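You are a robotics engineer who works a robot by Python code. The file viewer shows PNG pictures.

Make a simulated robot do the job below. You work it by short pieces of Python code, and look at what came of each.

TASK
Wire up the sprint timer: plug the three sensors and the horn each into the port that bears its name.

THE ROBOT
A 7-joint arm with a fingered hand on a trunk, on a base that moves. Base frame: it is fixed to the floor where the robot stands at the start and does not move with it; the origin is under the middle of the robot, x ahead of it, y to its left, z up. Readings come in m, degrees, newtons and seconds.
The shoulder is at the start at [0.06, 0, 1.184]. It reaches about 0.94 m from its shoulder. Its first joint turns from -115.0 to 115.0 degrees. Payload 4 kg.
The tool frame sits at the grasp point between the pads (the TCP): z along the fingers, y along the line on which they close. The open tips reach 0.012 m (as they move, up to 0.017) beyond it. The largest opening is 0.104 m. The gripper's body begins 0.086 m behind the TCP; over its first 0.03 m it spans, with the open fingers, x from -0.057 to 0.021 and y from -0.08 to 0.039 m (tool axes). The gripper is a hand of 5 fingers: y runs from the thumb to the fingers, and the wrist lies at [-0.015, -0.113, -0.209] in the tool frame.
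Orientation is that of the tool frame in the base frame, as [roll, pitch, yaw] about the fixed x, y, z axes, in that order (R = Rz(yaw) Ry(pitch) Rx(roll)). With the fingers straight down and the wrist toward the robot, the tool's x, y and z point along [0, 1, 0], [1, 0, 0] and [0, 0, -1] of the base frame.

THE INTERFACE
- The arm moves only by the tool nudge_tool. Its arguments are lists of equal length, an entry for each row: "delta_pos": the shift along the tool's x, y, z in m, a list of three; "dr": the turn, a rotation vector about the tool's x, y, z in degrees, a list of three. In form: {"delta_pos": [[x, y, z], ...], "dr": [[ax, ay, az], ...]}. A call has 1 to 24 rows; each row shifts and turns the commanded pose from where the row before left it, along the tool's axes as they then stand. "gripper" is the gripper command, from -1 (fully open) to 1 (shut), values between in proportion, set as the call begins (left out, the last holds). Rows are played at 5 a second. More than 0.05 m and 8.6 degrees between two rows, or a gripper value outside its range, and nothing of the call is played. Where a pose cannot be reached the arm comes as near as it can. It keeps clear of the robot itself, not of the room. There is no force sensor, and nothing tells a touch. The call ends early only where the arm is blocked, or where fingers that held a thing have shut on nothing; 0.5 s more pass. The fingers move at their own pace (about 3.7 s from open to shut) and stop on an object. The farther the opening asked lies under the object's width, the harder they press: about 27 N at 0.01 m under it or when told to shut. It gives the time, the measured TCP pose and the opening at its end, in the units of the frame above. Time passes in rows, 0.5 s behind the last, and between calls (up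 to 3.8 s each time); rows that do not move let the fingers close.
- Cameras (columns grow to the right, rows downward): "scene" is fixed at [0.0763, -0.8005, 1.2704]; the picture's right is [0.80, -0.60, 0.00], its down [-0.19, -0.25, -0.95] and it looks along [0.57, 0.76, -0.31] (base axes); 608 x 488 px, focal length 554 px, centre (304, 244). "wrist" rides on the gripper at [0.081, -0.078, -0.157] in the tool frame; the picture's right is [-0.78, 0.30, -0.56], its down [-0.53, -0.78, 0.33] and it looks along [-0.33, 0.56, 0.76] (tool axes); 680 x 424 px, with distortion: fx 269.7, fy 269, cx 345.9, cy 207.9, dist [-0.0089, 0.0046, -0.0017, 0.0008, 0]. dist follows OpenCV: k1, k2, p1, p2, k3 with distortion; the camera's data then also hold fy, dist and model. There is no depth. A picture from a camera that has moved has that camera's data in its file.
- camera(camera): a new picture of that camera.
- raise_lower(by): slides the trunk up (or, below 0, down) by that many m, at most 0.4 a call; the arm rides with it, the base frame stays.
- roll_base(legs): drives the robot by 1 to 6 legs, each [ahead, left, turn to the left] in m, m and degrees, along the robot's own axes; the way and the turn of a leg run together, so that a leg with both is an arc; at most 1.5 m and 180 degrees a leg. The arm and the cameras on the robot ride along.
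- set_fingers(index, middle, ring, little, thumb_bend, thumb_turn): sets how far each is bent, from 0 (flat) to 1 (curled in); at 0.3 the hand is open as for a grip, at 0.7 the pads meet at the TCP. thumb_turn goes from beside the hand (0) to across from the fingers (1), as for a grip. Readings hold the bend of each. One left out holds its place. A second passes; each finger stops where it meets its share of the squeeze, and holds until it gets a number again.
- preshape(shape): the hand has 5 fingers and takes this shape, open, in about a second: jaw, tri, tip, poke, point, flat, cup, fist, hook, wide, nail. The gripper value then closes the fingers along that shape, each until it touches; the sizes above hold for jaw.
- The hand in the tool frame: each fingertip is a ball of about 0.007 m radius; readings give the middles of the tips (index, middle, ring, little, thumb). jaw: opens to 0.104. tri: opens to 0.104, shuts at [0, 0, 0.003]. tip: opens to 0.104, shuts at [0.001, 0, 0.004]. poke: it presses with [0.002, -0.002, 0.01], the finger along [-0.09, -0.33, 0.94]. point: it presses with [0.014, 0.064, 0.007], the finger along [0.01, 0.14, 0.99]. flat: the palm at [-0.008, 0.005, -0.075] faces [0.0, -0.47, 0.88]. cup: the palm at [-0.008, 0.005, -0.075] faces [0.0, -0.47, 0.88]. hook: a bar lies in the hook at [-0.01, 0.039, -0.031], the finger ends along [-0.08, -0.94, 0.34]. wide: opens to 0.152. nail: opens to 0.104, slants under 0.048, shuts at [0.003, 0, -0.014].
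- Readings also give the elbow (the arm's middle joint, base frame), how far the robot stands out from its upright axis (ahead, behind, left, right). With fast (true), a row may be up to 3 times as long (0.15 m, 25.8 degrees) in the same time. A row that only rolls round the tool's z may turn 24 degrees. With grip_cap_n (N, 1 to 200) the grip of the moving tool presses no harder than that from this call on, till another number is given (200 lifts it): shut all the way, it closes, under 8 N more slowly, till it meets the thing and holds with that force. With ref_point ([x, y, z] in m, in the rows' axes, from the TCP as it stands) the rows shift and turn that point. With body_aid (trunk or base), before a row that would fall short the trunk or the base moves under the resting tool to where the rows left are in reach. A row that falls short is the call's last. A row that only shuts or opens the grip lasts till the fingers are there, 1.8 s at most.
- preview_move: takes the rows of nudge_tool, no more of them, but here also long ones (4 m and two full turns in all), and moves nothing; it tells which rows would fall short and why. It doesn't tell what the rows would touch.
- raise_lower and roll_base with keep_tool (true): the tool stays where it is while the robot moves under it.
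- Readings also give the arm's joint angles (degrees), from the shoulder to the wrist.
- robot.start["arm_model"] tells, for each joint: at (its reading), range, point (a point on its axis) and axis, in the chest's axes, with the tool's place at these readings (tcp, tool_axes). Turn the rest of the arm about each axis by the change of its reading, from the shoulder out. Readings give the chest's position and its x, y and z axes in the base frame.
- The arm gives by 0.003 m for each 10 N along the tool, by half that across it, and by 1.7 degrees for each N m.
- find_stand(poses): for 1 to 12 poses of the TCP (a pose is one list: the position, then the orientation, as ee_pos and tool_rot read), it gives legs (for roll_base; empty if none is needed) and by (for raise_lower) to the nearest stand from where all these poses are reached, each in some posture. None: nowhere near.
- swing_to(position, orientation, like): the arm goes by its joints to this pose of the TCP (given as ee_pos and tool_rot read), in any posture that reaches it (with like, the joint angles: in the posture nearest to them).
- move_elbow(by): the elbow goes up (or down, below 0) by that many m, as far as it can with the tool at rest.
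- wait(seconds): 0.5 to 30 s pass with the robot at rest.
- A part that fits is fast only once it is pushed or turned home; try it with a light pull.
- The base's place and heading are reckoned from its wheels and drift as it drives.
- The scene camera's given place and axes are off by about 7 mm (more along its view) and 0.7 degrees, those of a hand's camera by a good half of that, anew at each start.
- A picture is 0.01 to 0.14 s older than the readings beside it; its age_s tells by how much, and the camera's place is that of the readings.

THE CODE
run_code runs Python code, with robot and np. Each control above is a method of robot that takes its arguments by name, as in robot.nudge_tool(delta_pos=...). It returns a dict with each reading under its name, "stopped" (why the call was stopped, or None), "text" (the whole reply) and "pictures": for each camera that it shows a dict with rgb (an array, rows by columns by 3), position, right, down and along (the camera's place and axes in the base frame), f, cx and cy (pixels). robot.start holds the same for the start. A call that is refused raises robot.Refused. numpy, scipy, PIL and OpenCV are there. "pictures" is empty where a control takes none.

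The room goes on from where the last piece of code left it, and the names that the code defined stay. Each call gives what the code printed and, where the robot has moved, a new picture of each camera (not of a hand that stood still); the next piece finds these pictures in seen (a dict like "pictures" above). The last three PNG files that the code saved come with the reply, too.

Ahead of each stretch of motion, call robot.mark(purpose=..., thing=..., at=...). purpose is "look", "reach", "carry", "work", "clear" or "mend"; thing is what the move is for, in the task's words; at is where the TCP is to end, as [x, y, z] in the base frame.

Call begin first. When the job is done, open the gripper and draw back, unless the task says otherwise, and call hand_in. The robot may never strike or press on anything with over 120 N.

Request:
begin()

```text
The code runs in /workdir/runs/start0.
clock: 0.0
ee_pos: [0.3801, -0.2857, 1.1461]
tool_rot: [-180.0, 0.0, 90.0]
finger_gap: 0.1037
shape: jaw
bend: [0.3, 0.3, 0.3, 0.3, 0.3, 0.97]
fingertips: [[0.0052, 0.0582, 0.0027], [-0.0114, 0.0591, 0.0036], [-0.0273, 0.0589, -0.0003], [-0.0427, 0.057, -0.0189], [-0.0003, -0.0591, 0.0026]]
joint angles: [82.5, 11.2, 30.2, 109.7, 35.8, 43.1, -76.7]
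elbow: [0.067, -0.0674, 1.525]
trunk travel left (down, up): [-0.764, 0.226]
robot x, y, heading: [0.0032, -0.0012, -0.1]
stands out: [0.456, 0.276, 0.276, 0.354]
chest position: [0.0002, -0.0003, 1.1844]
chest axes: [[1.0, 0.0, -0.0006], [0.0, 1.0, 0.0002], [0.0006, -0.0002, 1.0]]
at 0 s; pictures: scene, wrist
```

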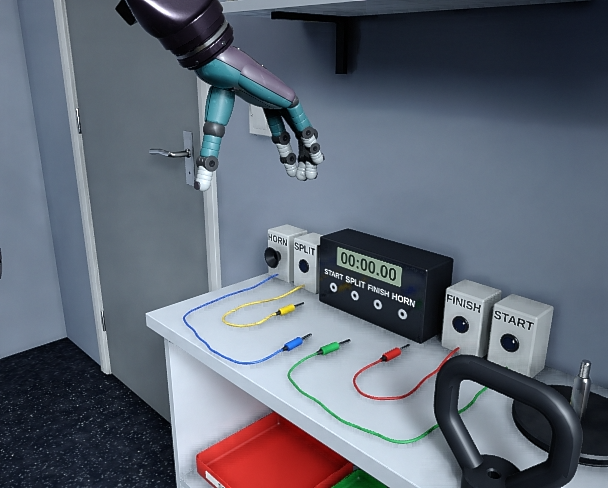

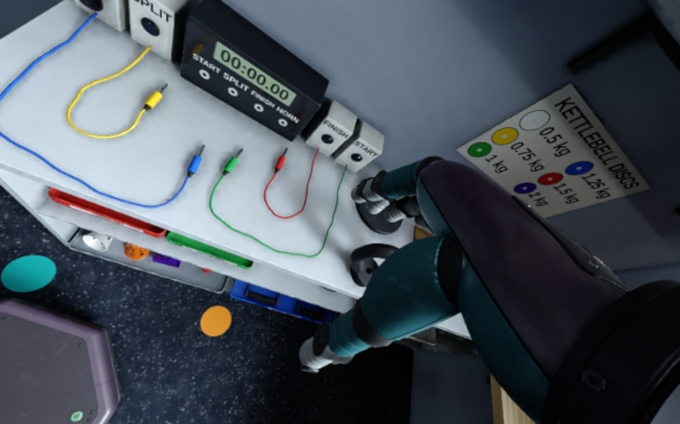

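```python
from PIL import Image
import cv2
s=robot.start
print({k:v for k,v in s.items() if k not in('pictures','text')})
for c,p in s['pictures'].items():
    print(c,{k:v for k,v in p.items() if k!='rgb'})
def crop(p,box,sc,name):
    im=Image.fromarray(p['rgb'] if isinstance(p,dict) else p).crop(box)
    im=im.resize((im.width*sc,im.height*sc),Image.BICUBIC); im.save(name)
crop(s['pictures']['scene'],(160,210,400,400),5,'a.png')
crop(s['pictures']['scene'],(320,240,570,460),5,'b.png')
crop(s['pictures']['wrist'],(100,0,400,230),4,'c.png')
```

```text
{'stopped': None, 'clock': 0.0, 'ee_pos': [0.3801, -0.2857, 1.1461], 'tool_rot': [-180.0, 0.0, 90.0], 'finger_gap': 0.1037, 'shape': 'jaw', 'bend': [0.3, 0.3, 0.3, 0.3, 0.3, 0.97], 'fingertips': [[0.0052, 0.0582, 0.0027], [-0.0114, 0.0591, 0.0036], [-0.0273, 0.0589, -0.0003], [-0.0427, 0.057, -0.0189], [-0.0003, -0.0591, 0.0026]], 'joint angles': [82.5, 11.2, 30.2, 109.7, 35.8, 43.1, -76.7], 'elbow': [0.067, -0.0674, 1.525], 'trunk travel left (down, up)': [-0.764, 0.226], 'robot x, y, heading': [0.0032, -0.0012, -0.1], 'stands out': [0.456, 0.276, 0.276, 0.354], 'chest position': [0.0002, -0.0003, 1.1844], 'chest axes': [[1.0, 0.0, -0.0006], [0.0, 1.0, 0.0002], [0.0006, -0.0002, 1.0]], 'arm_model': {'at': [82.53, 11.15, 30.17, 109.74, 35.76, 43.12, -76.75], 'range': [[-112.0, 112.0], [-18.0, 155.0], [-147.0, 147.0], [2.0, 152.0], [-164.0, 164.0], [-115.0, 115.0], [-172.0, 172.0]], 'point': [[0.0594, 0.0002, -0.0999], [0.0593, 0.0003, 0.0001], [0.0619, -0.0198, 0.1032], [0.068, -0.0668, 0.3436], [0.1312, -0.1413, 0.2889], [0.2655, -0.2997, 0.1727], [0.3077, -0.2997, 0.1168]], 'axis': [[0.0006, -0.0002, -1.0], [0.9915, 0.13, 0.0005], [0.0246, -0.1915, 0.9812], [0.7931, 0.6012, 0.0975], [0.5645, -0.6655, -0.4883], [0.7773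, 0.2294, 0.5859], [0.602, -0.0003, -0.7985]], 'slides': [False, False, False, False, False, False, False], 'tcp': [0.379, -0.2848, -0.0366], 'tool_axes': [[0.0, 1.0, -0.0004], [1.0, 0.0, 0.0002], [0.0002, -0.0004, -1.0]]}}
scene {'position': array([ 0.0763, -0.8005,  1.2704]), 'right': array([ 0.8014, -0.5982,  0.    ]), 'down': array([-0.1869, -0.2504, -0.9499]), 'along': array([ 0.5682,  0.7612, -0.3125]), 'f': 553.5, 'cx': 304.0, 'cy': 244.0, 'age_s': 0.069}
wrist {'position': array([ 0.3028, -0.2051,  1.3045]), 'right': array([ 0.2959, -0.7762,  0.5568]), 'down': array([-0.7786, -0.5337, -0.3301]), 'along': array([ 0.5534, -0.3358, -0.7623]), 'f': 269.7, 'cx': 345.9, 'cy': 207.9, 'fy': 269.0, 'dist': array([-0.0089,  0.0046, -0.0017,  0.0008,  0.    ]), 'model': 'radial', 'age_s': 0.091}
at 0 s; pictures: a.png, b.png, c.png
```

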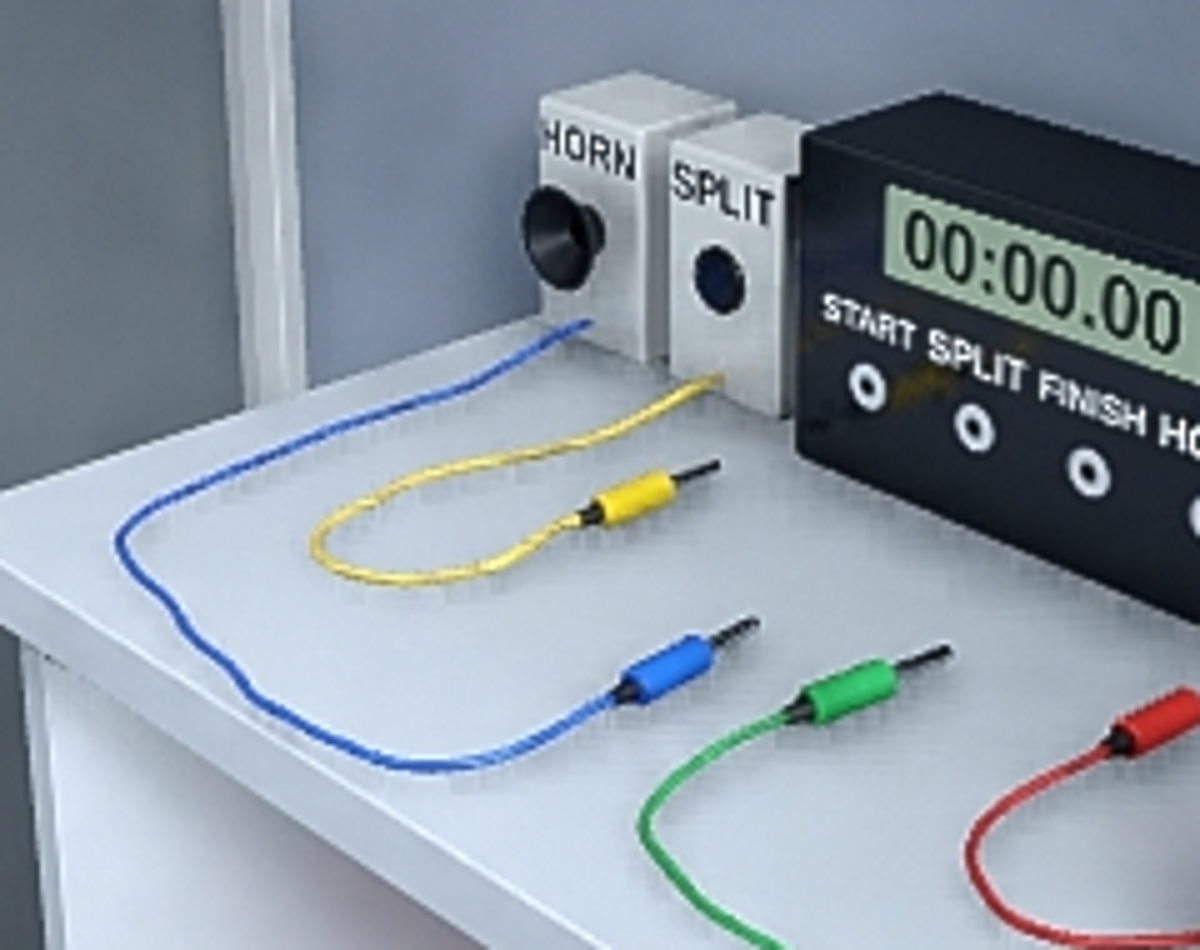

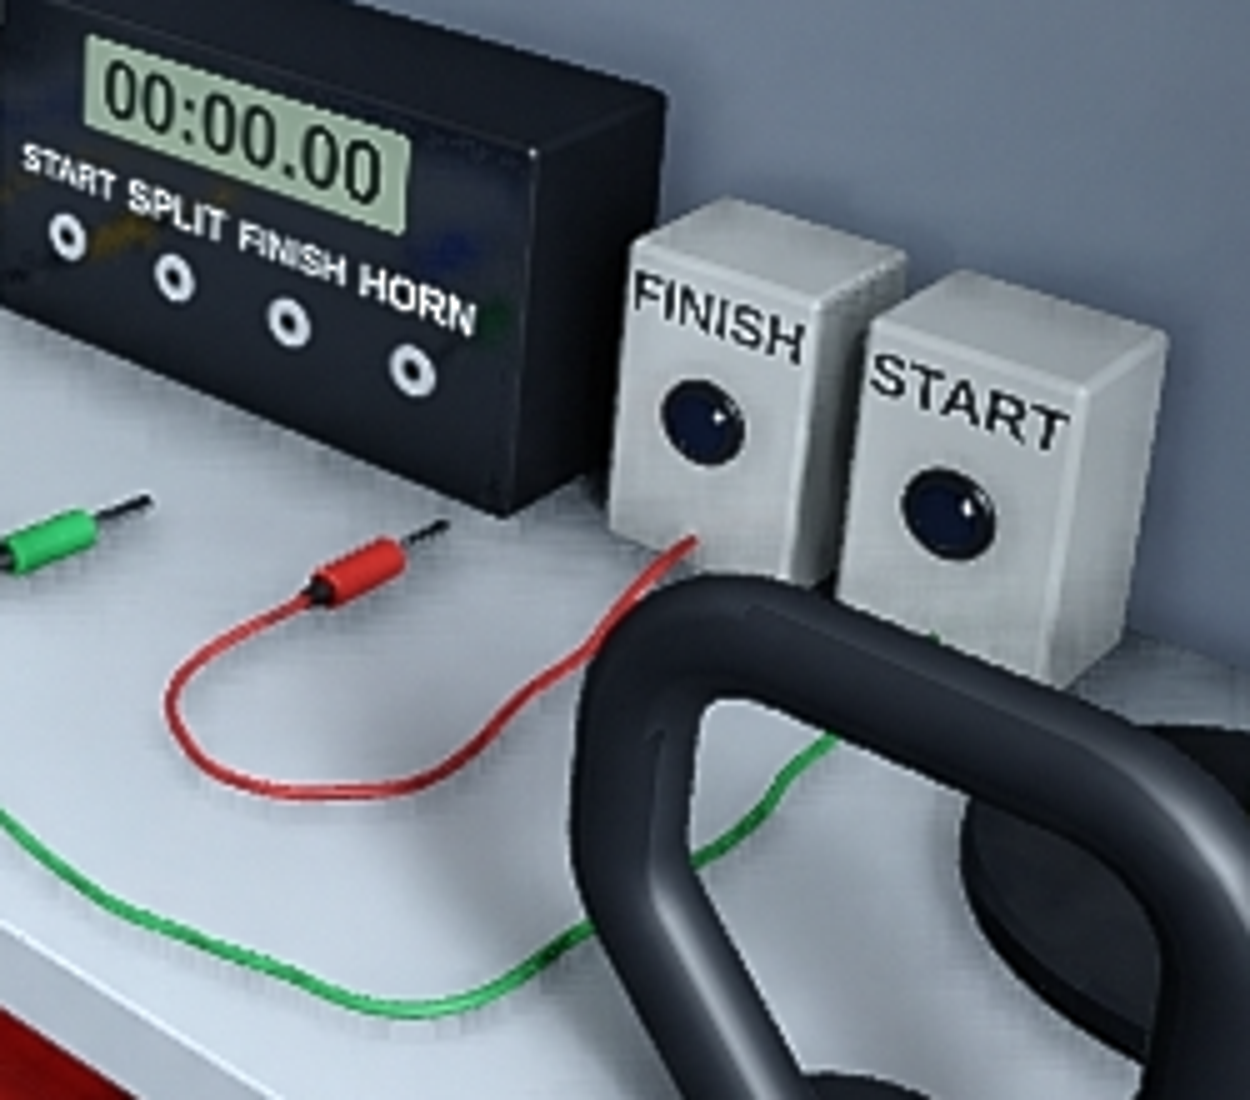

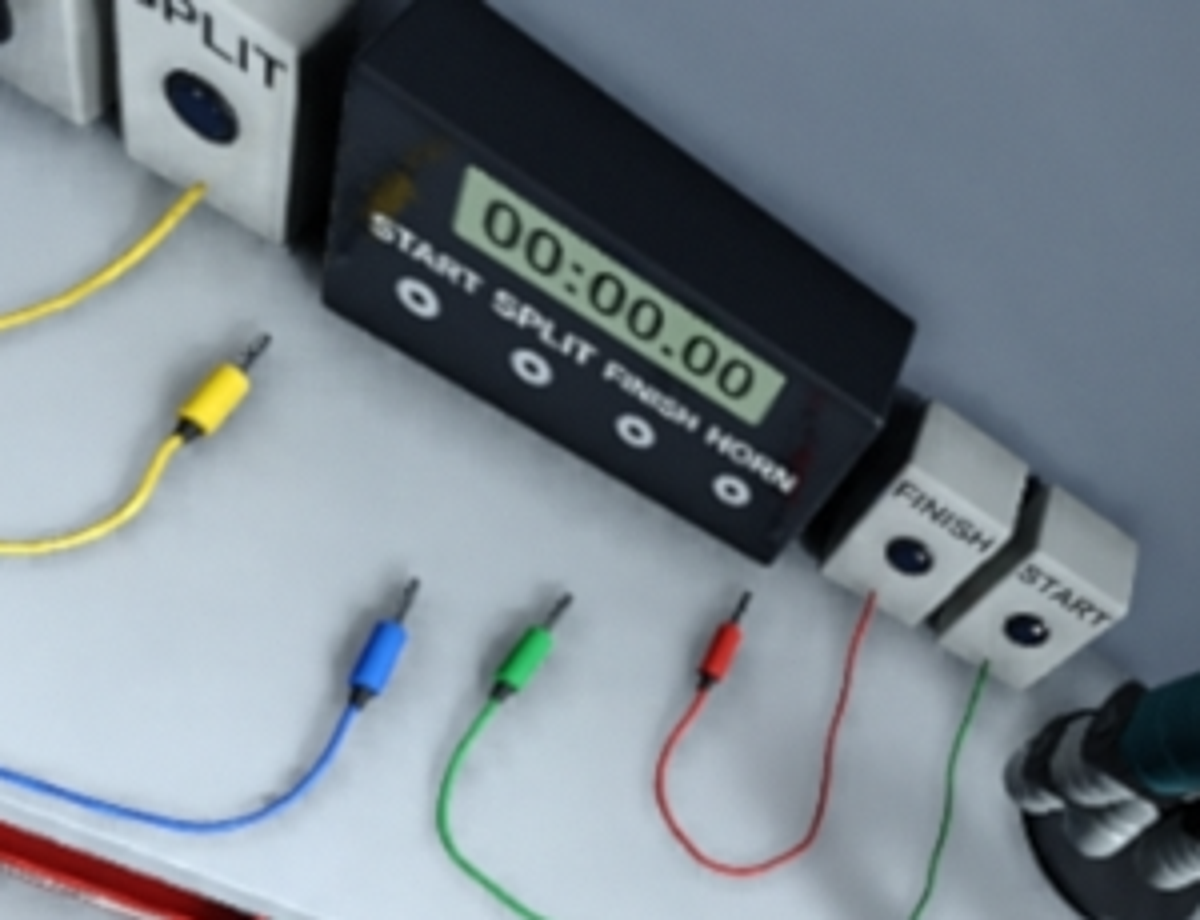

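```python
from scipy.spatial.transform import Rotation as Rot
np.set_printoptions(precision=4,suppress=True,linewidth=160)
def ray(p,uv):
    u,v=uv
    if 'dist' in p:
        K=np.array([[p['f'],0,p['cx']],[0,p['fy'],p['cy']],[0,0,1.]])
        x,y=cv2.undistortPoints(np.array([[[u,v]]],float),K,np.array(p['dist'],float))[0,0]
    else:
        x=(u-p['cx'])/p['f'];y=(v-p['cy'])/p['f']
    d=x*np.array(p['right'])+y*np.array(p['down'])+np.array(p['along'])
    return np.array(p['position'],float),d/np.linalg.norm(d)
def proj(p,X):
    X=np.atleast_2d(X)-p['position']
    c=np.stack([X@p['right'],X@p['down'],X@p['along']],1)
    x=c[:,0]/c[:,2];y=c[:,1]/c[:,2]
    if 'dist' in p:
        k1,k2,p1,p2,k3=p['dist'];r2=x*x+y*y
        g=1+k1*r2+k2*r2*r2
        x,y=x*g+2*p1*x*y+p2*(r2+2*x*x),y*g+p1*(r2+2*y*y)+2*p2*x*y
    return np.stack([p['cx']+p['f']*x,p['cy']+p.get('fy',p['f'])*y],1)
def tri(rays):
    A=np.zeros((3,3));b=np.zeros(3)
    for o,d in rays:
        M=np.eye(3)-np.outer(d,d);A+=M;b+=M@o
    X=np.linalg.solve(A,b)
    return X,[float(np.linalg.norm(np.cross(X-o,d))) for o,d in rays]
def onz(p,uv,z):
    o,d=ray(p,uv);return o+d*(z-o[2])/d[2]
S0=s['pictures']['scene'];W0=s['pictures']['wrist']
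A=lambda x,y:(160+x/5,210+y/5)
B=lambda x,y:(320+x/5,240+y/5)
C=lambda x,y:(100+x/4,y/4)
pts={'pSTART':(A(868,388),C(418,298)),'pSPLIT':(A(974,428),C(531,368)),'pFINISH':(B(290,323),C(635,431)),'pHORN':(B(412,371),C(732,491)),
'ytip':(A(719,465),C(267,337)),'yback':(A(583,517),C(184,436)),'ymid':(A(634,498),C(214,398)),
'btip':(A(758,622),C(415,579)),'bback':(A(615,697),C(358,705)),'bmid':(A(669,668),C(379,658)),
'gtip':(A(950,651),C(569,595)),'gback':(A(786,715),C(498,697)),'gmid':(A(850,691),C(525,660)),
'rtip':(B(448,524),C(748,594)),'rback':(B(308,597),C(704,686)),'rmid':(B(360,571),C(721,651)),
'boxBL':(A(797,452),C(324,300)),'boxBR':(B(503,517),C(768,566)),'boxTR':(B(533,153),C(879,421)),'boxTL':(A(803,138),C(358,62)),'boxTRb':(B(667,94),C(914,324)),
'dispTL':(B(88,35),C(470,166)),'dispBR':(B(403,236),C(757,425)),'dispTR':(B(410,135),C(786,377)),'dispBL':(B(85,122),C(453,228)),
'FINeye':(B(703,422),C(908,555)),'STeye':(B(948,514),C(1026,630)),'SPeye':(A(720,279),C(201,105)),'rroot':(B(694,540),C(872,594)),'yroot':(A(720,378),C(204,186))}
P0={}
for k,(a,c) in pts.items():
    X,e=tri([ray(S0,a),ray(W0,c)]);P0[k]=X;print(k,X,np.round(e[0]*2000,1))
```

```text
pSTART [ 0.7127 -0.0338  0.8492] 15.1
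pSPLIT [ 0.719  -0.089   0.8498] 14.7
pFINISH [ 0.7271 -0.1434  0.849 ] 14.0
pHORN [ 0.7329 -0.1988  0.8497] 12.8
ytip [0.6695 0.0072 0.8136] 16.8
yback [ 0.5973 -0.0042  0.8168] 15.5
ymid [0.6238 0.0006 0.815 ] 16.4
btip [ 0.6019 -0.1071  0.8137] 15.6
bback [ 0.53   -0.1241  0.8166] 13.8
bmid [ 0.5556 -0.1182  0.8159] 15.1
gtip [ 0.6427 -0.1636  0.8132] 14.3
gback [ 0.5697 -0.1663  0.8153] 12.6
gmid [ 0.5959 -0.1661  0.8146] 14.5
rtip [ 0.7118 -0.2371  0.8132] 14.6
rback [ 0.6414 -0.243   0.8134] 12.6
rmid [ 0.6672 -0.2408  0.813 ] 12.7
boxBL [0.7103 0.0071 0.8087] 14.5
boxBR [ 0.7405 -0.2379  0.8077] 11.7
boxTR [ 0.7444 -0.237   0.9401] 10.7
boxTL [0.714  0.0084 0.9404] 13.4
boxTRb [ 0.8253 -0.2264  0.9393] 12.5
dispTL [ 0.7156 -0.041   0.9334] 14.6
dispBR [ 0.7338 -0.1911  0.8978] 11.4
dispTR [ 0.7348 -0.1904  0.9341] 12.3
dispBL [ 0.715  -0.0405  0.8986] 14.8
FINeye [ 0.7656 -0.2973  0.8596] 11.7
STeye [ 0.775  -0.3824  0.8603] 10.1
SPeye [0.7181 0.0712 0.8617] 16.7
rroot [ 0.765  -0.2979  0.8166] 13.1
yroot [0.7171 0.0693 0.8184] 15.8
at 0 s; pictures: none, as the robot has not moved
```

```python
def Rof(r): return Rot.from_euler('xyz',r['tool_rot'],degrees=True).as_matrix()
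def overlay(p,box,sc,name,pts=None,lines=None,gamma=1.0,rad=3):
    im=Image.fromarray(p['rgb']).crop(box)
    im=np.array(im.resize((im.width*sc,im.height*sc),Image.BICUBIC))
    if gamma!=1: im=(255*(im/255.)**gamma).astype(np.uint8)
    im=np.ascontiguousarray(im)
    f=lambda uv:(int(round((uv[0]-box[0])*sc)),int(round((uv[1]-box[1])*sc)))
    if pts is not None:
        for uv in pts: cv2.circle(im,f(uv),rad,(255,0,255),1)
    if lines is not None:
        for L in lines:
            for a,b in zip(L[:-1],L[1:]): cv2.line(im,f(a),f(b),(255,128,0),1)
    Image.fromarray(im).save(name)
R0=Rof(s);T0=np.array(s['ee_pos'])
tips=np.array(s['fingertips'])@R0.T+T0
overlay(S0,(170,20,350,210),6,'a.png',proj(S0,tips),gamma=0.8)
overlay(W0,(280,140,480,400),4,'b.png',proj(W0,tips),gamma=0.7)
print(R0.T@(W0['position']-T0),R0.T@W0['right'],R0.T@W0['down'],R0.T@W0['along'])
def Rgrasp(yaw,lean,roll=0):
    # plug axis along yaw; tool x toward the box, leaned back by lean
    return (Rot.from_euler('z',yaw,degrees=True)*Rot.from_euler('x',roll,degrees=True)*Rot.from_euler('y',-lean,degrees=True)*Rot.from_euler('x',180,degrees=True)).as_matrix()
print(Rgrasp(5,20))
def rows_to(poses,T,R):
    dp=[];dr=[]
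    for t,r in poses:
        dp.append((R.T@(np.array(t)-T)).tolist());dr.append(Rot.from_matrix(R.T@r).as_rotvec(degrees=True).tolist());T=np.array(t);R=r
    return dp,dr
poses=[([0.6,-0.24,0.95],Rgrasp(5,20)),([0.667,-0.24,0.82],Rgrasp(5,20)),([0.70,-0.145,0.85],Rgrasp(7,20)),([0.62,0.0,0.82],Rgrasp(9,20)),([0.69,-0.035,0.85],Rgrasp(7,20)),([0.555,-0.118,0.82],Rgrasp(13,20)),([0.71,-0.2,0.85],Rgrasp(7,20))]
dp,dr=rows_to(poses,T0,R0)
print(robot.preview_move(delta_pos=dp,dr=dr))
# top-down map
xs=np.arange(0.9,0.35,-0.001);ys=np.arange(0.3,-0.7,-0.001)
XX,YY=np.meshgrid(xs,ys,indexing='ij');G=np.stack([XX.ravel(),YY.ravel(),np.full(XX.size,0.811)],1)
out=[]
for p in (S0,W0):
    uv=proj(p,G).reshape(*XX.shape,2).astype(np.float32)-0.5
    out.append(cv2.remap(p['rgb'],uv[...,0],uv[...,1],cv2.INTER_CUBIC))
Image.fromarray(np.vstack(out)).save('c.png')
```

```text
[ 0.0806 -0.0773 -0.1584] [-0.7762  0.2959 -0.5568] [-0.5337 -0.7786  0.3301] [-0.3358  0.5534  0.7623]
[[ 0.9361  0.0872  0.3407]
 [ 0.0819 -0.9962  0.0298]
 [ 0.342   0.     -0.9397]]
{'stopped': None, 'text': 'every row is in reach\nfingertips at the last pose, as now bent (base frame): [[0.723, -0.256, 0.85], [0.708, -0.259, 0.843], [0.691, -0.261, 0.841], [0.67, -0.262, 0.854], [0.703, -0.141, 0.849]]', 'every row is in reach': '', 'fingertips at the last pose, as now bent (base frame)': [[0.723, -0.256, 0.85], [0.708, -0.259, 0.843], [0.691, -0.261, 0.841], [0.67, -0.262, 0.854], [0.703, -0.141, 0.849]], 'pictures': {}}
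at 0 s; pictures: scene, wrist, a.png, b.png, c.png
```

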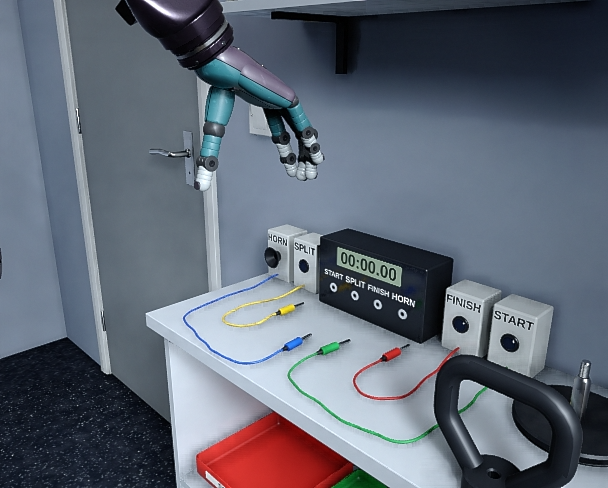

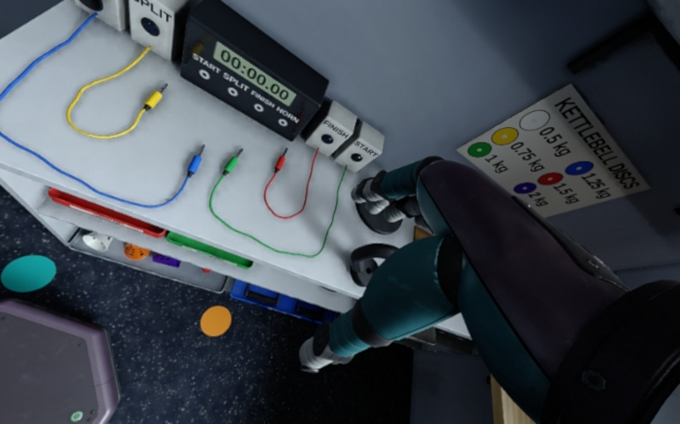

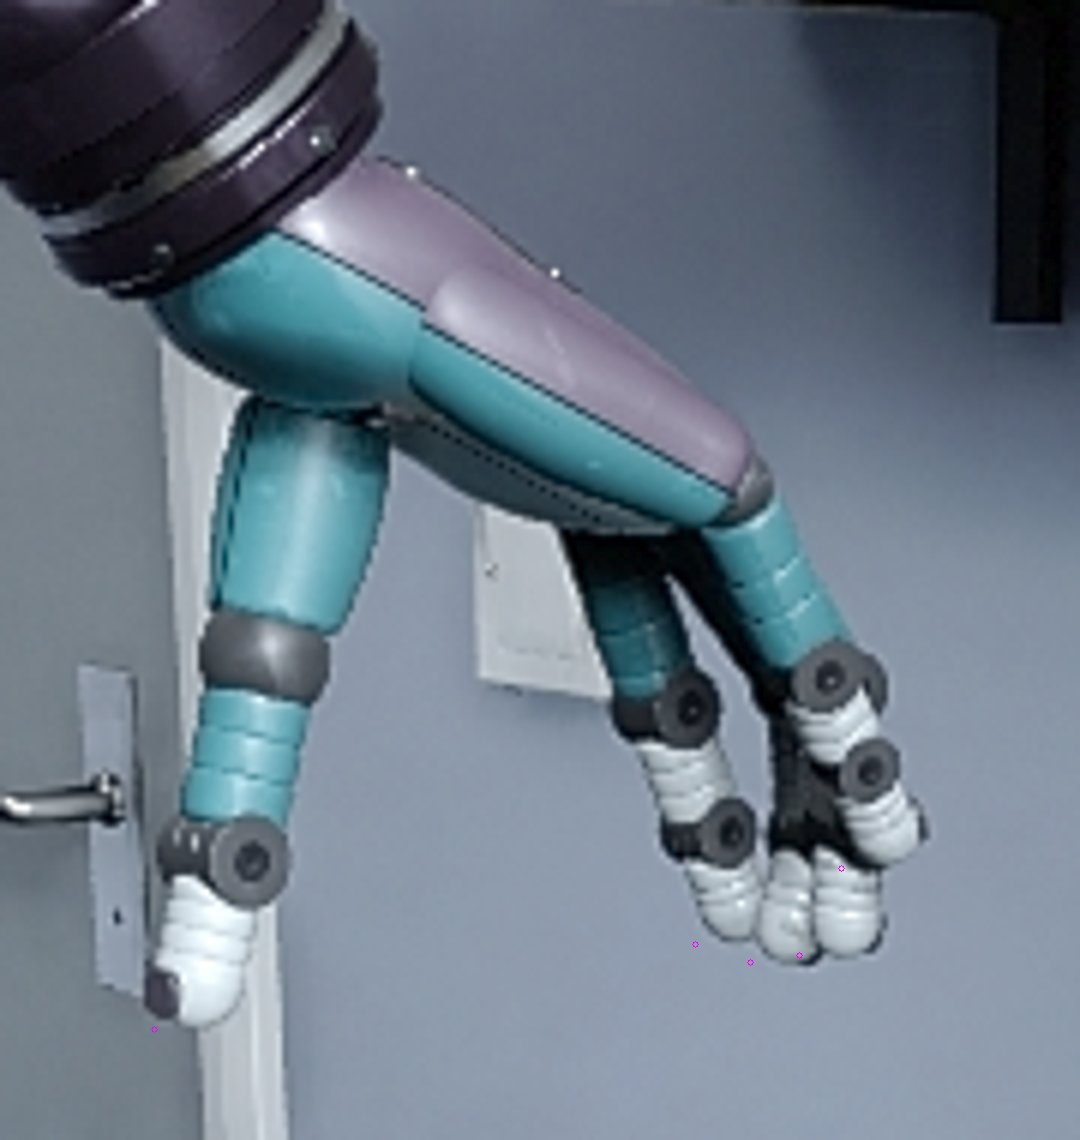

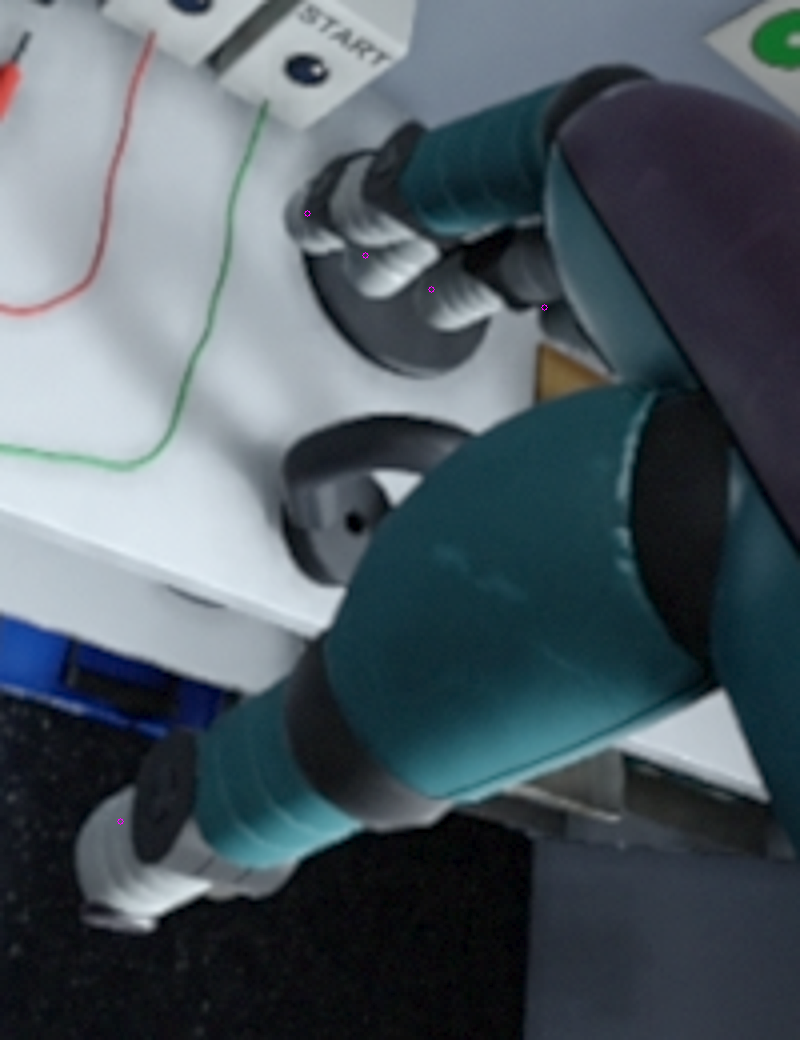

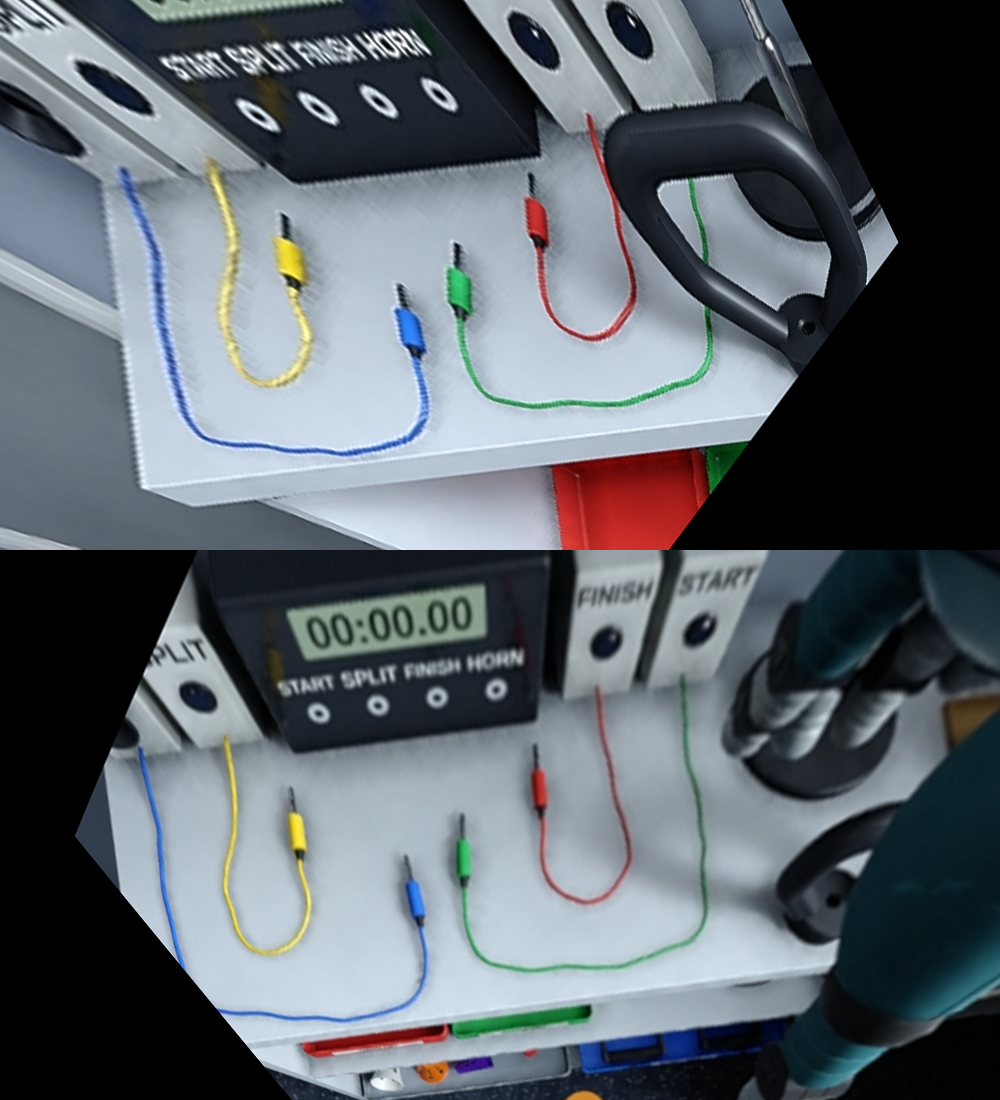

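```python
from scipy.spatial.transform import Slerp
LOG=[]
cur={'T':np.array([0.380,-0.285,1.147]),'R':R0.copy()}   # commanded pose (estimate)
def show(r):
    for k in ('stopped','clock','ee_pos','tool_rot','finger_gap','bend','fingertips','joint angles','elbow','chest position'):
        print(k,r.get(k))
def path(way,step=0.03,ang=6.5,ease=True,nmin=1):
    # smooth rows through waypoints [(T,R),...] from the commanded pose
    Ts=[cur['T']]+[np.array(w[0],float) for w in way];Rs=[cur['R']]+[w[1] for w in way]
    c=[0]
    for i in range(len(way)):
        c.append(c[-1]+max(np.linalg.norm(Ts[i+1]-Ts[i])/step,np.degrees(Rot.from_matrix(Rs[i].T@Rs[i+1]).magnitude())/ang,1e-6))
    c=np.array(c);n=max(nmin,int(np.ceil(c[-1]-1e-6)))
    w=np.ones(n)
    if ease and n>=3: w=np.r_[0.5,np.ones(n-1),0.5]
    u=np.cumsum(w)/w.sum()*c[-1];u[-1]=c[-1]
    sl=Slerp(c,Rot.from_matrix(np.array(Rs)))
    if len(way)>1:
        from scipy.interpolate import PchipInterpolator
        P=PchipInterpolator(c,np.array(Ts))(u)
    else: P=np.array([Ts[0]+(Ts[1]-Ts[0])*x/c[-1] for x in u])
    return list(zip(P,sl(u).as_matrix()))
def go(way,step=0.03,ang=6.5,ease=True,nmin=1,hold=0,tag=None,quiet=False,**kw):
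    ps=path(way,step,ang,ease,nmin) if way else []
    dp,dr=rows_to(ps,cur['T'],cur['R'])
    dp+= [[0,0,0]]*hold; dr+=[[0,0,0]]*hold
    r=robot.nudge_tool(delta_pos=dp,dr=dr,**kw)
    if ps: cur['T'],cur['R']=np.array(ps[-1][0]),ps[-1][1]
    LOG.append({'tag':tag,'r':r,'T':cur['T'].copy(),'R':cur['R'].copy()})
    if not quiet:
        show(r);print('rows',len(dp),'cmd',cur['T'],'err mm',1000*(np.array(r['ee_pos'])-cur['T']),'rot err',Rot.from_matrix(Rof(r)@cur['R'].T).as_rotvec(degrees=True))
    return r
robot.mark(purpose='reach',thing='FINISH sensor plug (red)',at=[0.667,-0.241,0.817])
r=robot.preshape(shape='tip');show(r)
```

```text
stopped None
clock 0.9
ee_pos [0.3799, -0.2853, 1.1457]
tool_rot [-180.0, 0.0, 90.0]
finger_gap 0.0986
bend [0.31, 0.9, 0.93, 0.92, 0.3, 0.97]
fingertips [[-0.0001, 0.0576, 0.0027], [-0.0086, -0.0037, -0.0413], [-0.0247, -0.0069, -0.0527], [-0.0371, -0.0088, -0.0554], [-0.0003, -0.0591, 0.0026]]
joint angles [82.5, 11.1, 30.2, 109.8, 35.8, 43.1, -76.8]
elbow [0.067, -0.0674, 1.525]
chest position [0.0001, -0.0003, 1.1844]
at 1 s; pictures: scene, wrist
```

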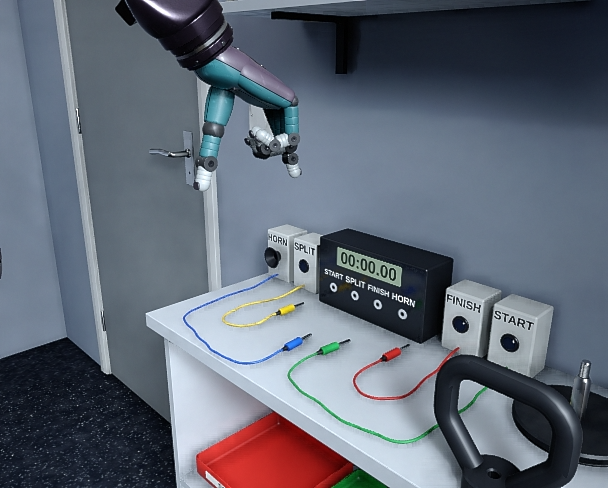

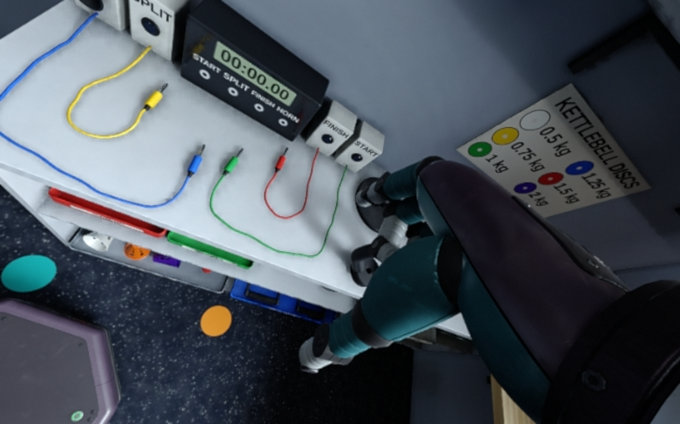

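```python
LOG.append({'tag':'start','r':s,'T':cur['T'].copy(),'R':cur['R'].copy()})
S1=seen['scene'];W1=seen['wrist'];r_pre=r
cur['T']=np.array([0.380,-0.2855,1.146])
CAMT=R0.T@(W0['position']-T0);CAMR=np.stack([R0.T@W0[k] for k in('right','down','along')],1)
def fakecam(T,R):
    p=dict(W0);p['position']=T+R@CAMT
    for i,k in enumerate(('right','down','along')):p[k]=R@CAMR[:,i]
    return p
ports=np.array([P0[k] for k in('pSTART','pSPLIT','pFINISH','pHORN')])
for T in ([0.55,-0.25,0.94],[0.58,-0.245,0.91],[0.655,-0.24,0.85]):
    print(T,proj(fakecam(np.array(T),Rgrasp(5,25)),ports).round().tolist())
r=go([([0.57,-0.248,0.92],Rgrasp(5,25))],step=0.035,ang=7.5,gripper=0.3,tag='in1')
```

```text
[0.55, -0.25, 0.94] [[-87.0, 515.0], [14.0, 396.0], [78.0, 316.0], [127.0, 256.0]]
[0.58, -0.245, 0.91] [[-99.0, 560.0], [21.0, 413.0], [92.0, 320.0], [144.0, 253.0]]
[0.655, -0.24, 0.85] [[-153.0, 826.0], [63.0, 498.0], [150.0, 353.0], [208.0, 260.0]]
stopped None
clock 4.7
ee_pos [0.5688, -0.2478, 0.9209]
tool_rot [180.0, -25.0, 5.1]
finger_gap 0.0341
bend [0.55, 0.93, 0.95, 0.96, 0.57, 1.0]
fingertips [[-0.0001, 0.0258, 0.0036], [-0.0084, -0.0041, -0.0474], [-0.0252, -0.0071, -0.0553], [-0.0371, -0.0077, -0.0617], [0.0, -0.026, 0.0033]]
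joint angles [53.4, 59.6, 43.6, 104.3, 60.4, -52.6, -20.3]
elbow [0.2382, -0.2401, 1.3595]
chest position [0.0015, -0.0002, 1.184]
rows 13 cmd [ 0.57  -0.248  0.92 ] err mm [-1.2  0.2  0.9] rot err [-0.  -0.   0.1]
at 5 s; pictures: scene, wrist
```

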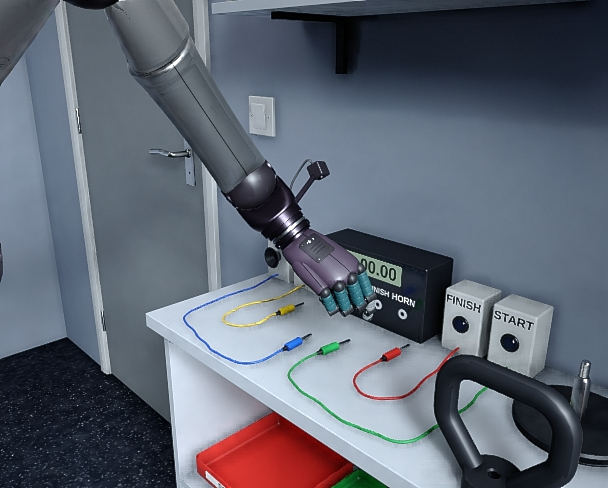

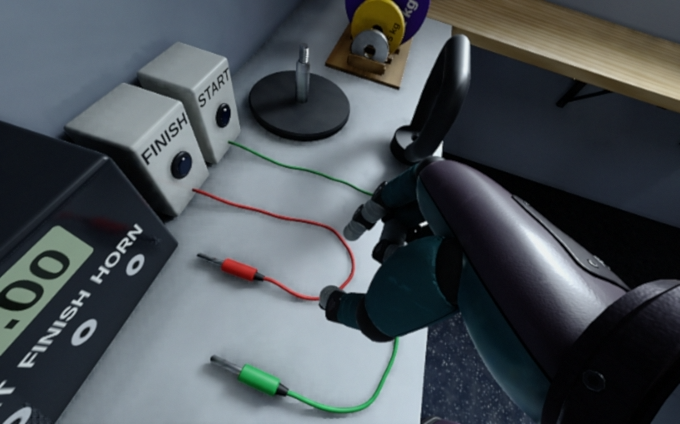

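```python
S2=seen['scene'];W2=seen['wrist'];r2=r
print(r['pictures'].keys())
R2=Rof(r);T2=np.array(r['ee_pos'])
print(R2.T@(W2['position']-T2),R2.T@W2['right'],R2.T@W2['down'],R2.T@W2['along'])
Rp=Rof(r_pre);Tp=np.array(r_pre['ee_pos']);print(Rp.T@(W1['position']-Tp),W1['position'],W0['position'])
overlay(W2,(50,200,310,410),5,'a.png',gamma=0.8)
overlay(W2,(300,170,440,340),6,'b.png',proj(W2,np.array(r['fingertips'])@R2.T+T2),gamma=0.55)
overlay(W2,(40,30,260,240),5,'c.png',gamma=0.7)
```

```text
dict_keys([])
[ 0.0813 -0.0777 -0.1547] [-0.7747  0.2968 -0.5583] [-0.536  -0.7765  0.3312] [-0.3351  0.5559  0.7607]
[ 0.0806 -0.0772 -0.1585] [ 0.3027 -0.2047  1.3042] [ 0.3028 -0.2051  1.3045]
at 5 s; pictures: a.png, b.png, c.png
```

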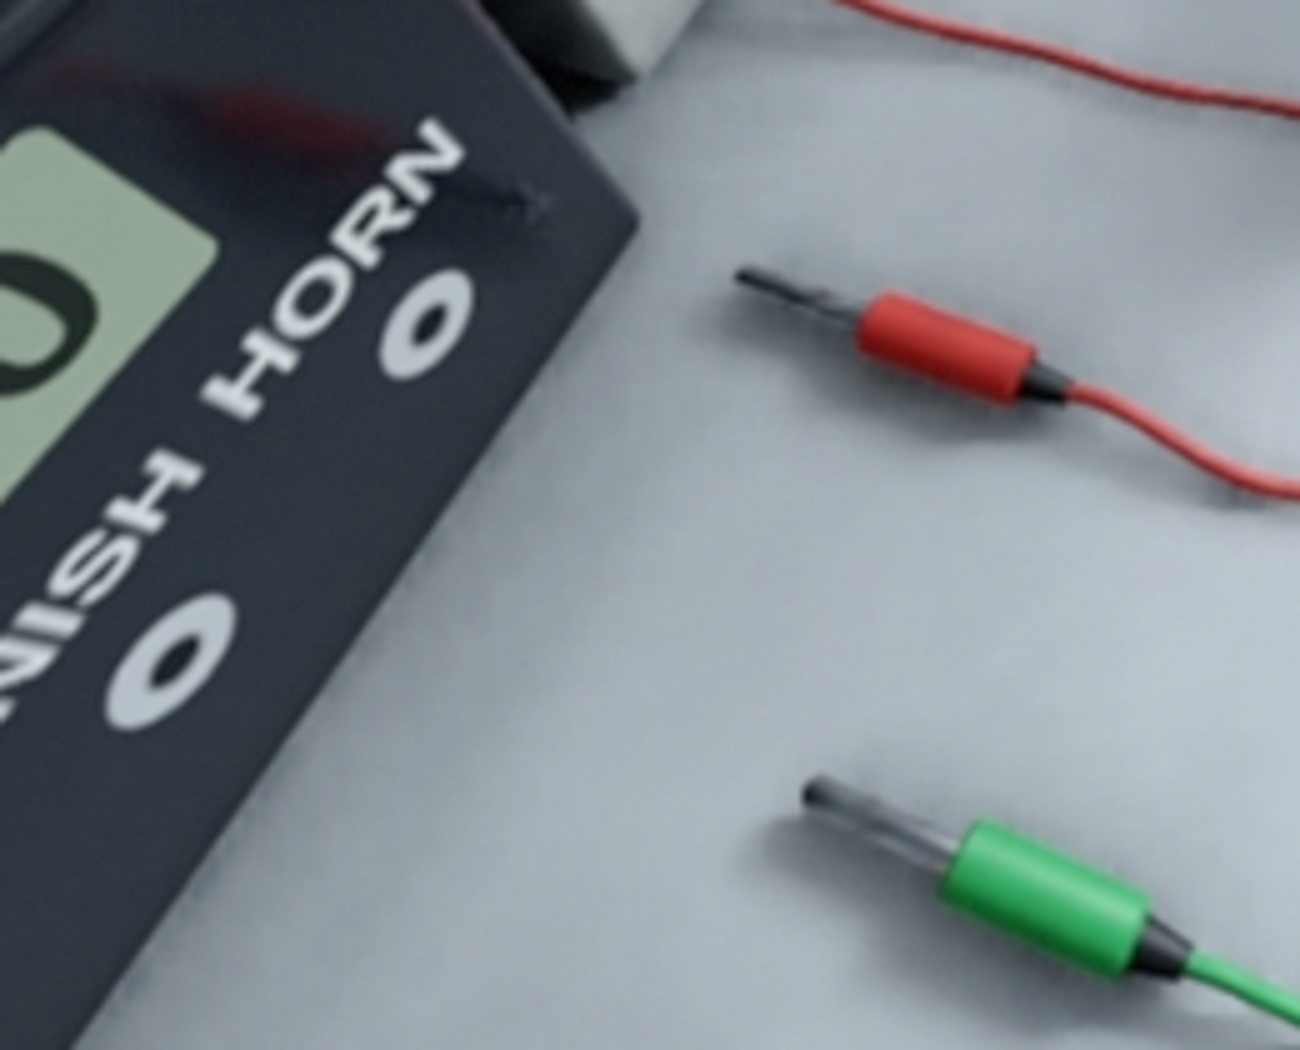

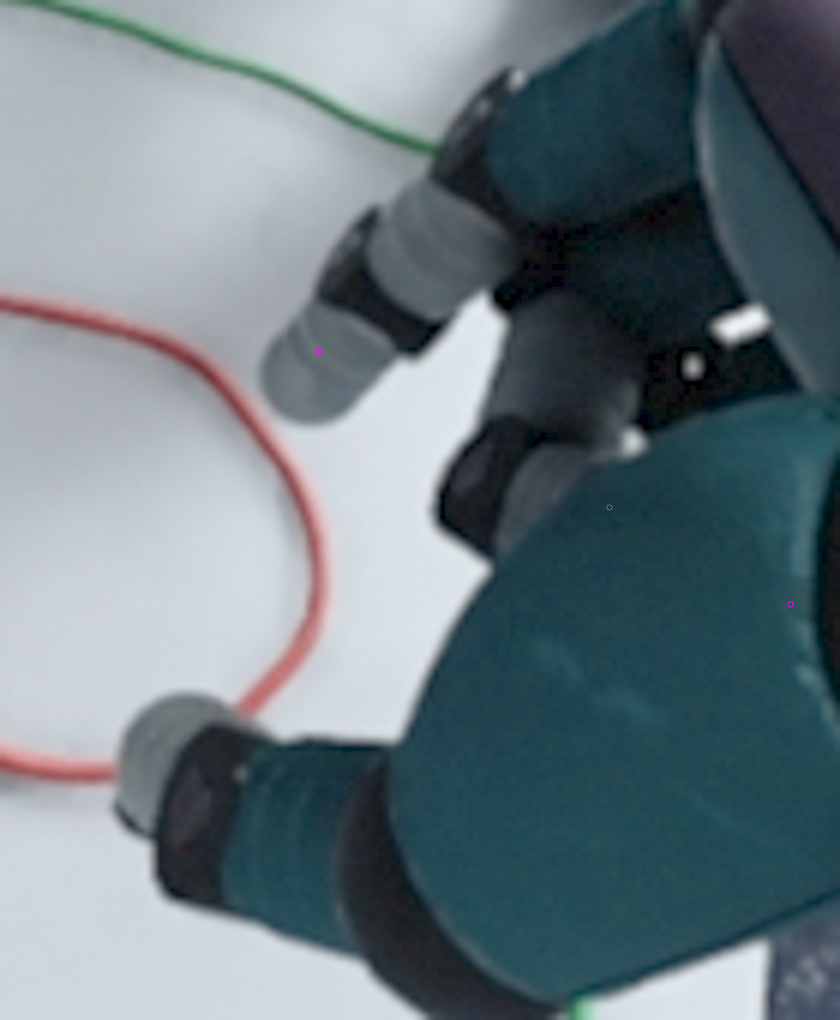

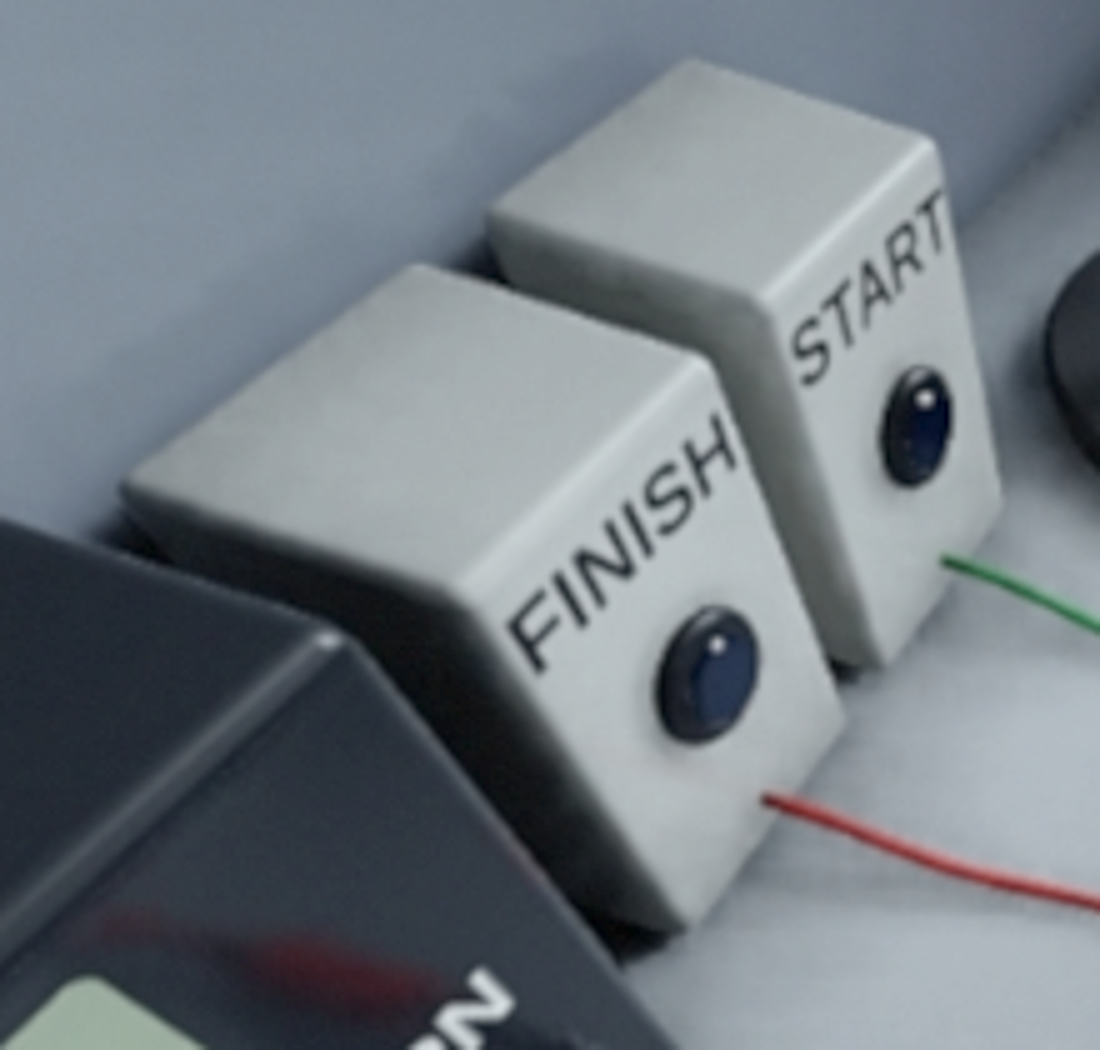

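```python
print(W2['position'],W2['age_s'])
for i in range(3):
    q=robot.camera(camera='wrist');p=q['pictures']['wrist']
    print({k:v for k,v in q.items() if k not in('pictures',)},p['position'],p['along'],p['age_s'],np.abs(p['rgb'].astype(float)-W2['rgb']).mean())
print(r2['text'])
AM=s['arm_model']
def fk(r):
    Rr=np.eye(3);t=np.zeros(3)
    for a0,a,pt,ax in zip(AM['at'],r['joint angles'],AM['point'],AM['axis']):
        ax=np.array(ax)/np.linalg.norm(ax);Q=Rot.from_rotvec(ax*np.radians(a-a0)).as_matrix();pt=np.array(pt)
        t=t+Rr@(pt-Q@pt);Rr=Rr@Q
    Cx=np.array(r['chest axes']).T
    return Cx@(Rr@np.array(AM['tcp'])+t)+np.array(r['chest position']),Cx@Rr@np.array(AM['tool_axes']).T
for rr,w in((s,W0),(r_pre,W1),(r2,W2)):
    t,Rr=fk(rr);print(t,rr['ee_pos'],Rot.from_matrix(Rr).as_euler('xyz',degrees=True),Rr.T@(w['position']-t))
```

```text
[ 0.5702 -0.1697  1.0955] 0.083
{'stopped': None, 'text': 'taken', 'taken': ''} [ 0.5702 -0.1697  1.0955] [ 0.0671 -0.5521 -0.8311] 0.083 11.239291990381059
{'stopped': None, 'text': 'taken', 'taken': ''} [ 0.5702 -0.1697  1.0955] [ 0.0671 -0.5521 -0.8311] 0.083 1.776267110617832
{'stopped': None, 'text': 'taken', 'taken': ''} [ 0.5702 -0.1697  1.0955] [ 0.0671 -0.5521 -0.8311] 0.083 4.168556927487976
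clock: 4.7
ee_pos: [0.5688, -0.2478, 0.9209]
tool_rot: [180.0, -25.0, 5.1]
finger_gap: 0.0341
shape: tip
bend: [0.55, 0.93, 0.95, 0.96, 0.57, 1.0]
fingertips: [[-0.0001, 0.0258, 0.0036], [-0.0084, -0.0041, -0.0474], [-0.0252, -0.0071, -0.0553], [-0.0371, -0.0077, -0.0617], [0.0, -0.026, 0.0033]]
joint angles: [53.4, 59.6, 43.6, 104.3, 60.4, -52.6, -20.3]
elbow: [0.2382, -0.2401, 1.3595]
joints allow a turn about the tool's z of: [290.0, -260.0]
trunk travel left (down, up): [-0.764, 0.226]
robot x, y, heading: [0.0032, -0.0012, -0.1]
stands out: [0.584, 0.276, 0.276, 0.323]
chest position: [0.0015, -0.0002, 1.184]
chest axes: [[1.0, 0.0, -0.0014], [0.0, 1.0, 0.0005], [0.0014, -0.0005, 1.0]]
[ 0.3798 -0.285   1.1476] [0.3801, -0.2857, 1.1461] [179.9684  -0.0443  89.9844] [ 0.08   -0.0769 -0.1569]
[ 0.3793 -0.2845  1.1475] [0.3799, -0.2853, 1.1457] [-179.9901    0.0358   90.0739] [ 0.0798 -0.0765 -0.1567]
[ 0.5697 -0.2471  0.9219] [0.5688, -0.2478, 0.9209] [179.8709 -24.9284   5.1722] [ 0.0799 -0.0767 -0.1545]
at 5 s; pictures: none, as the robot has not moved
```

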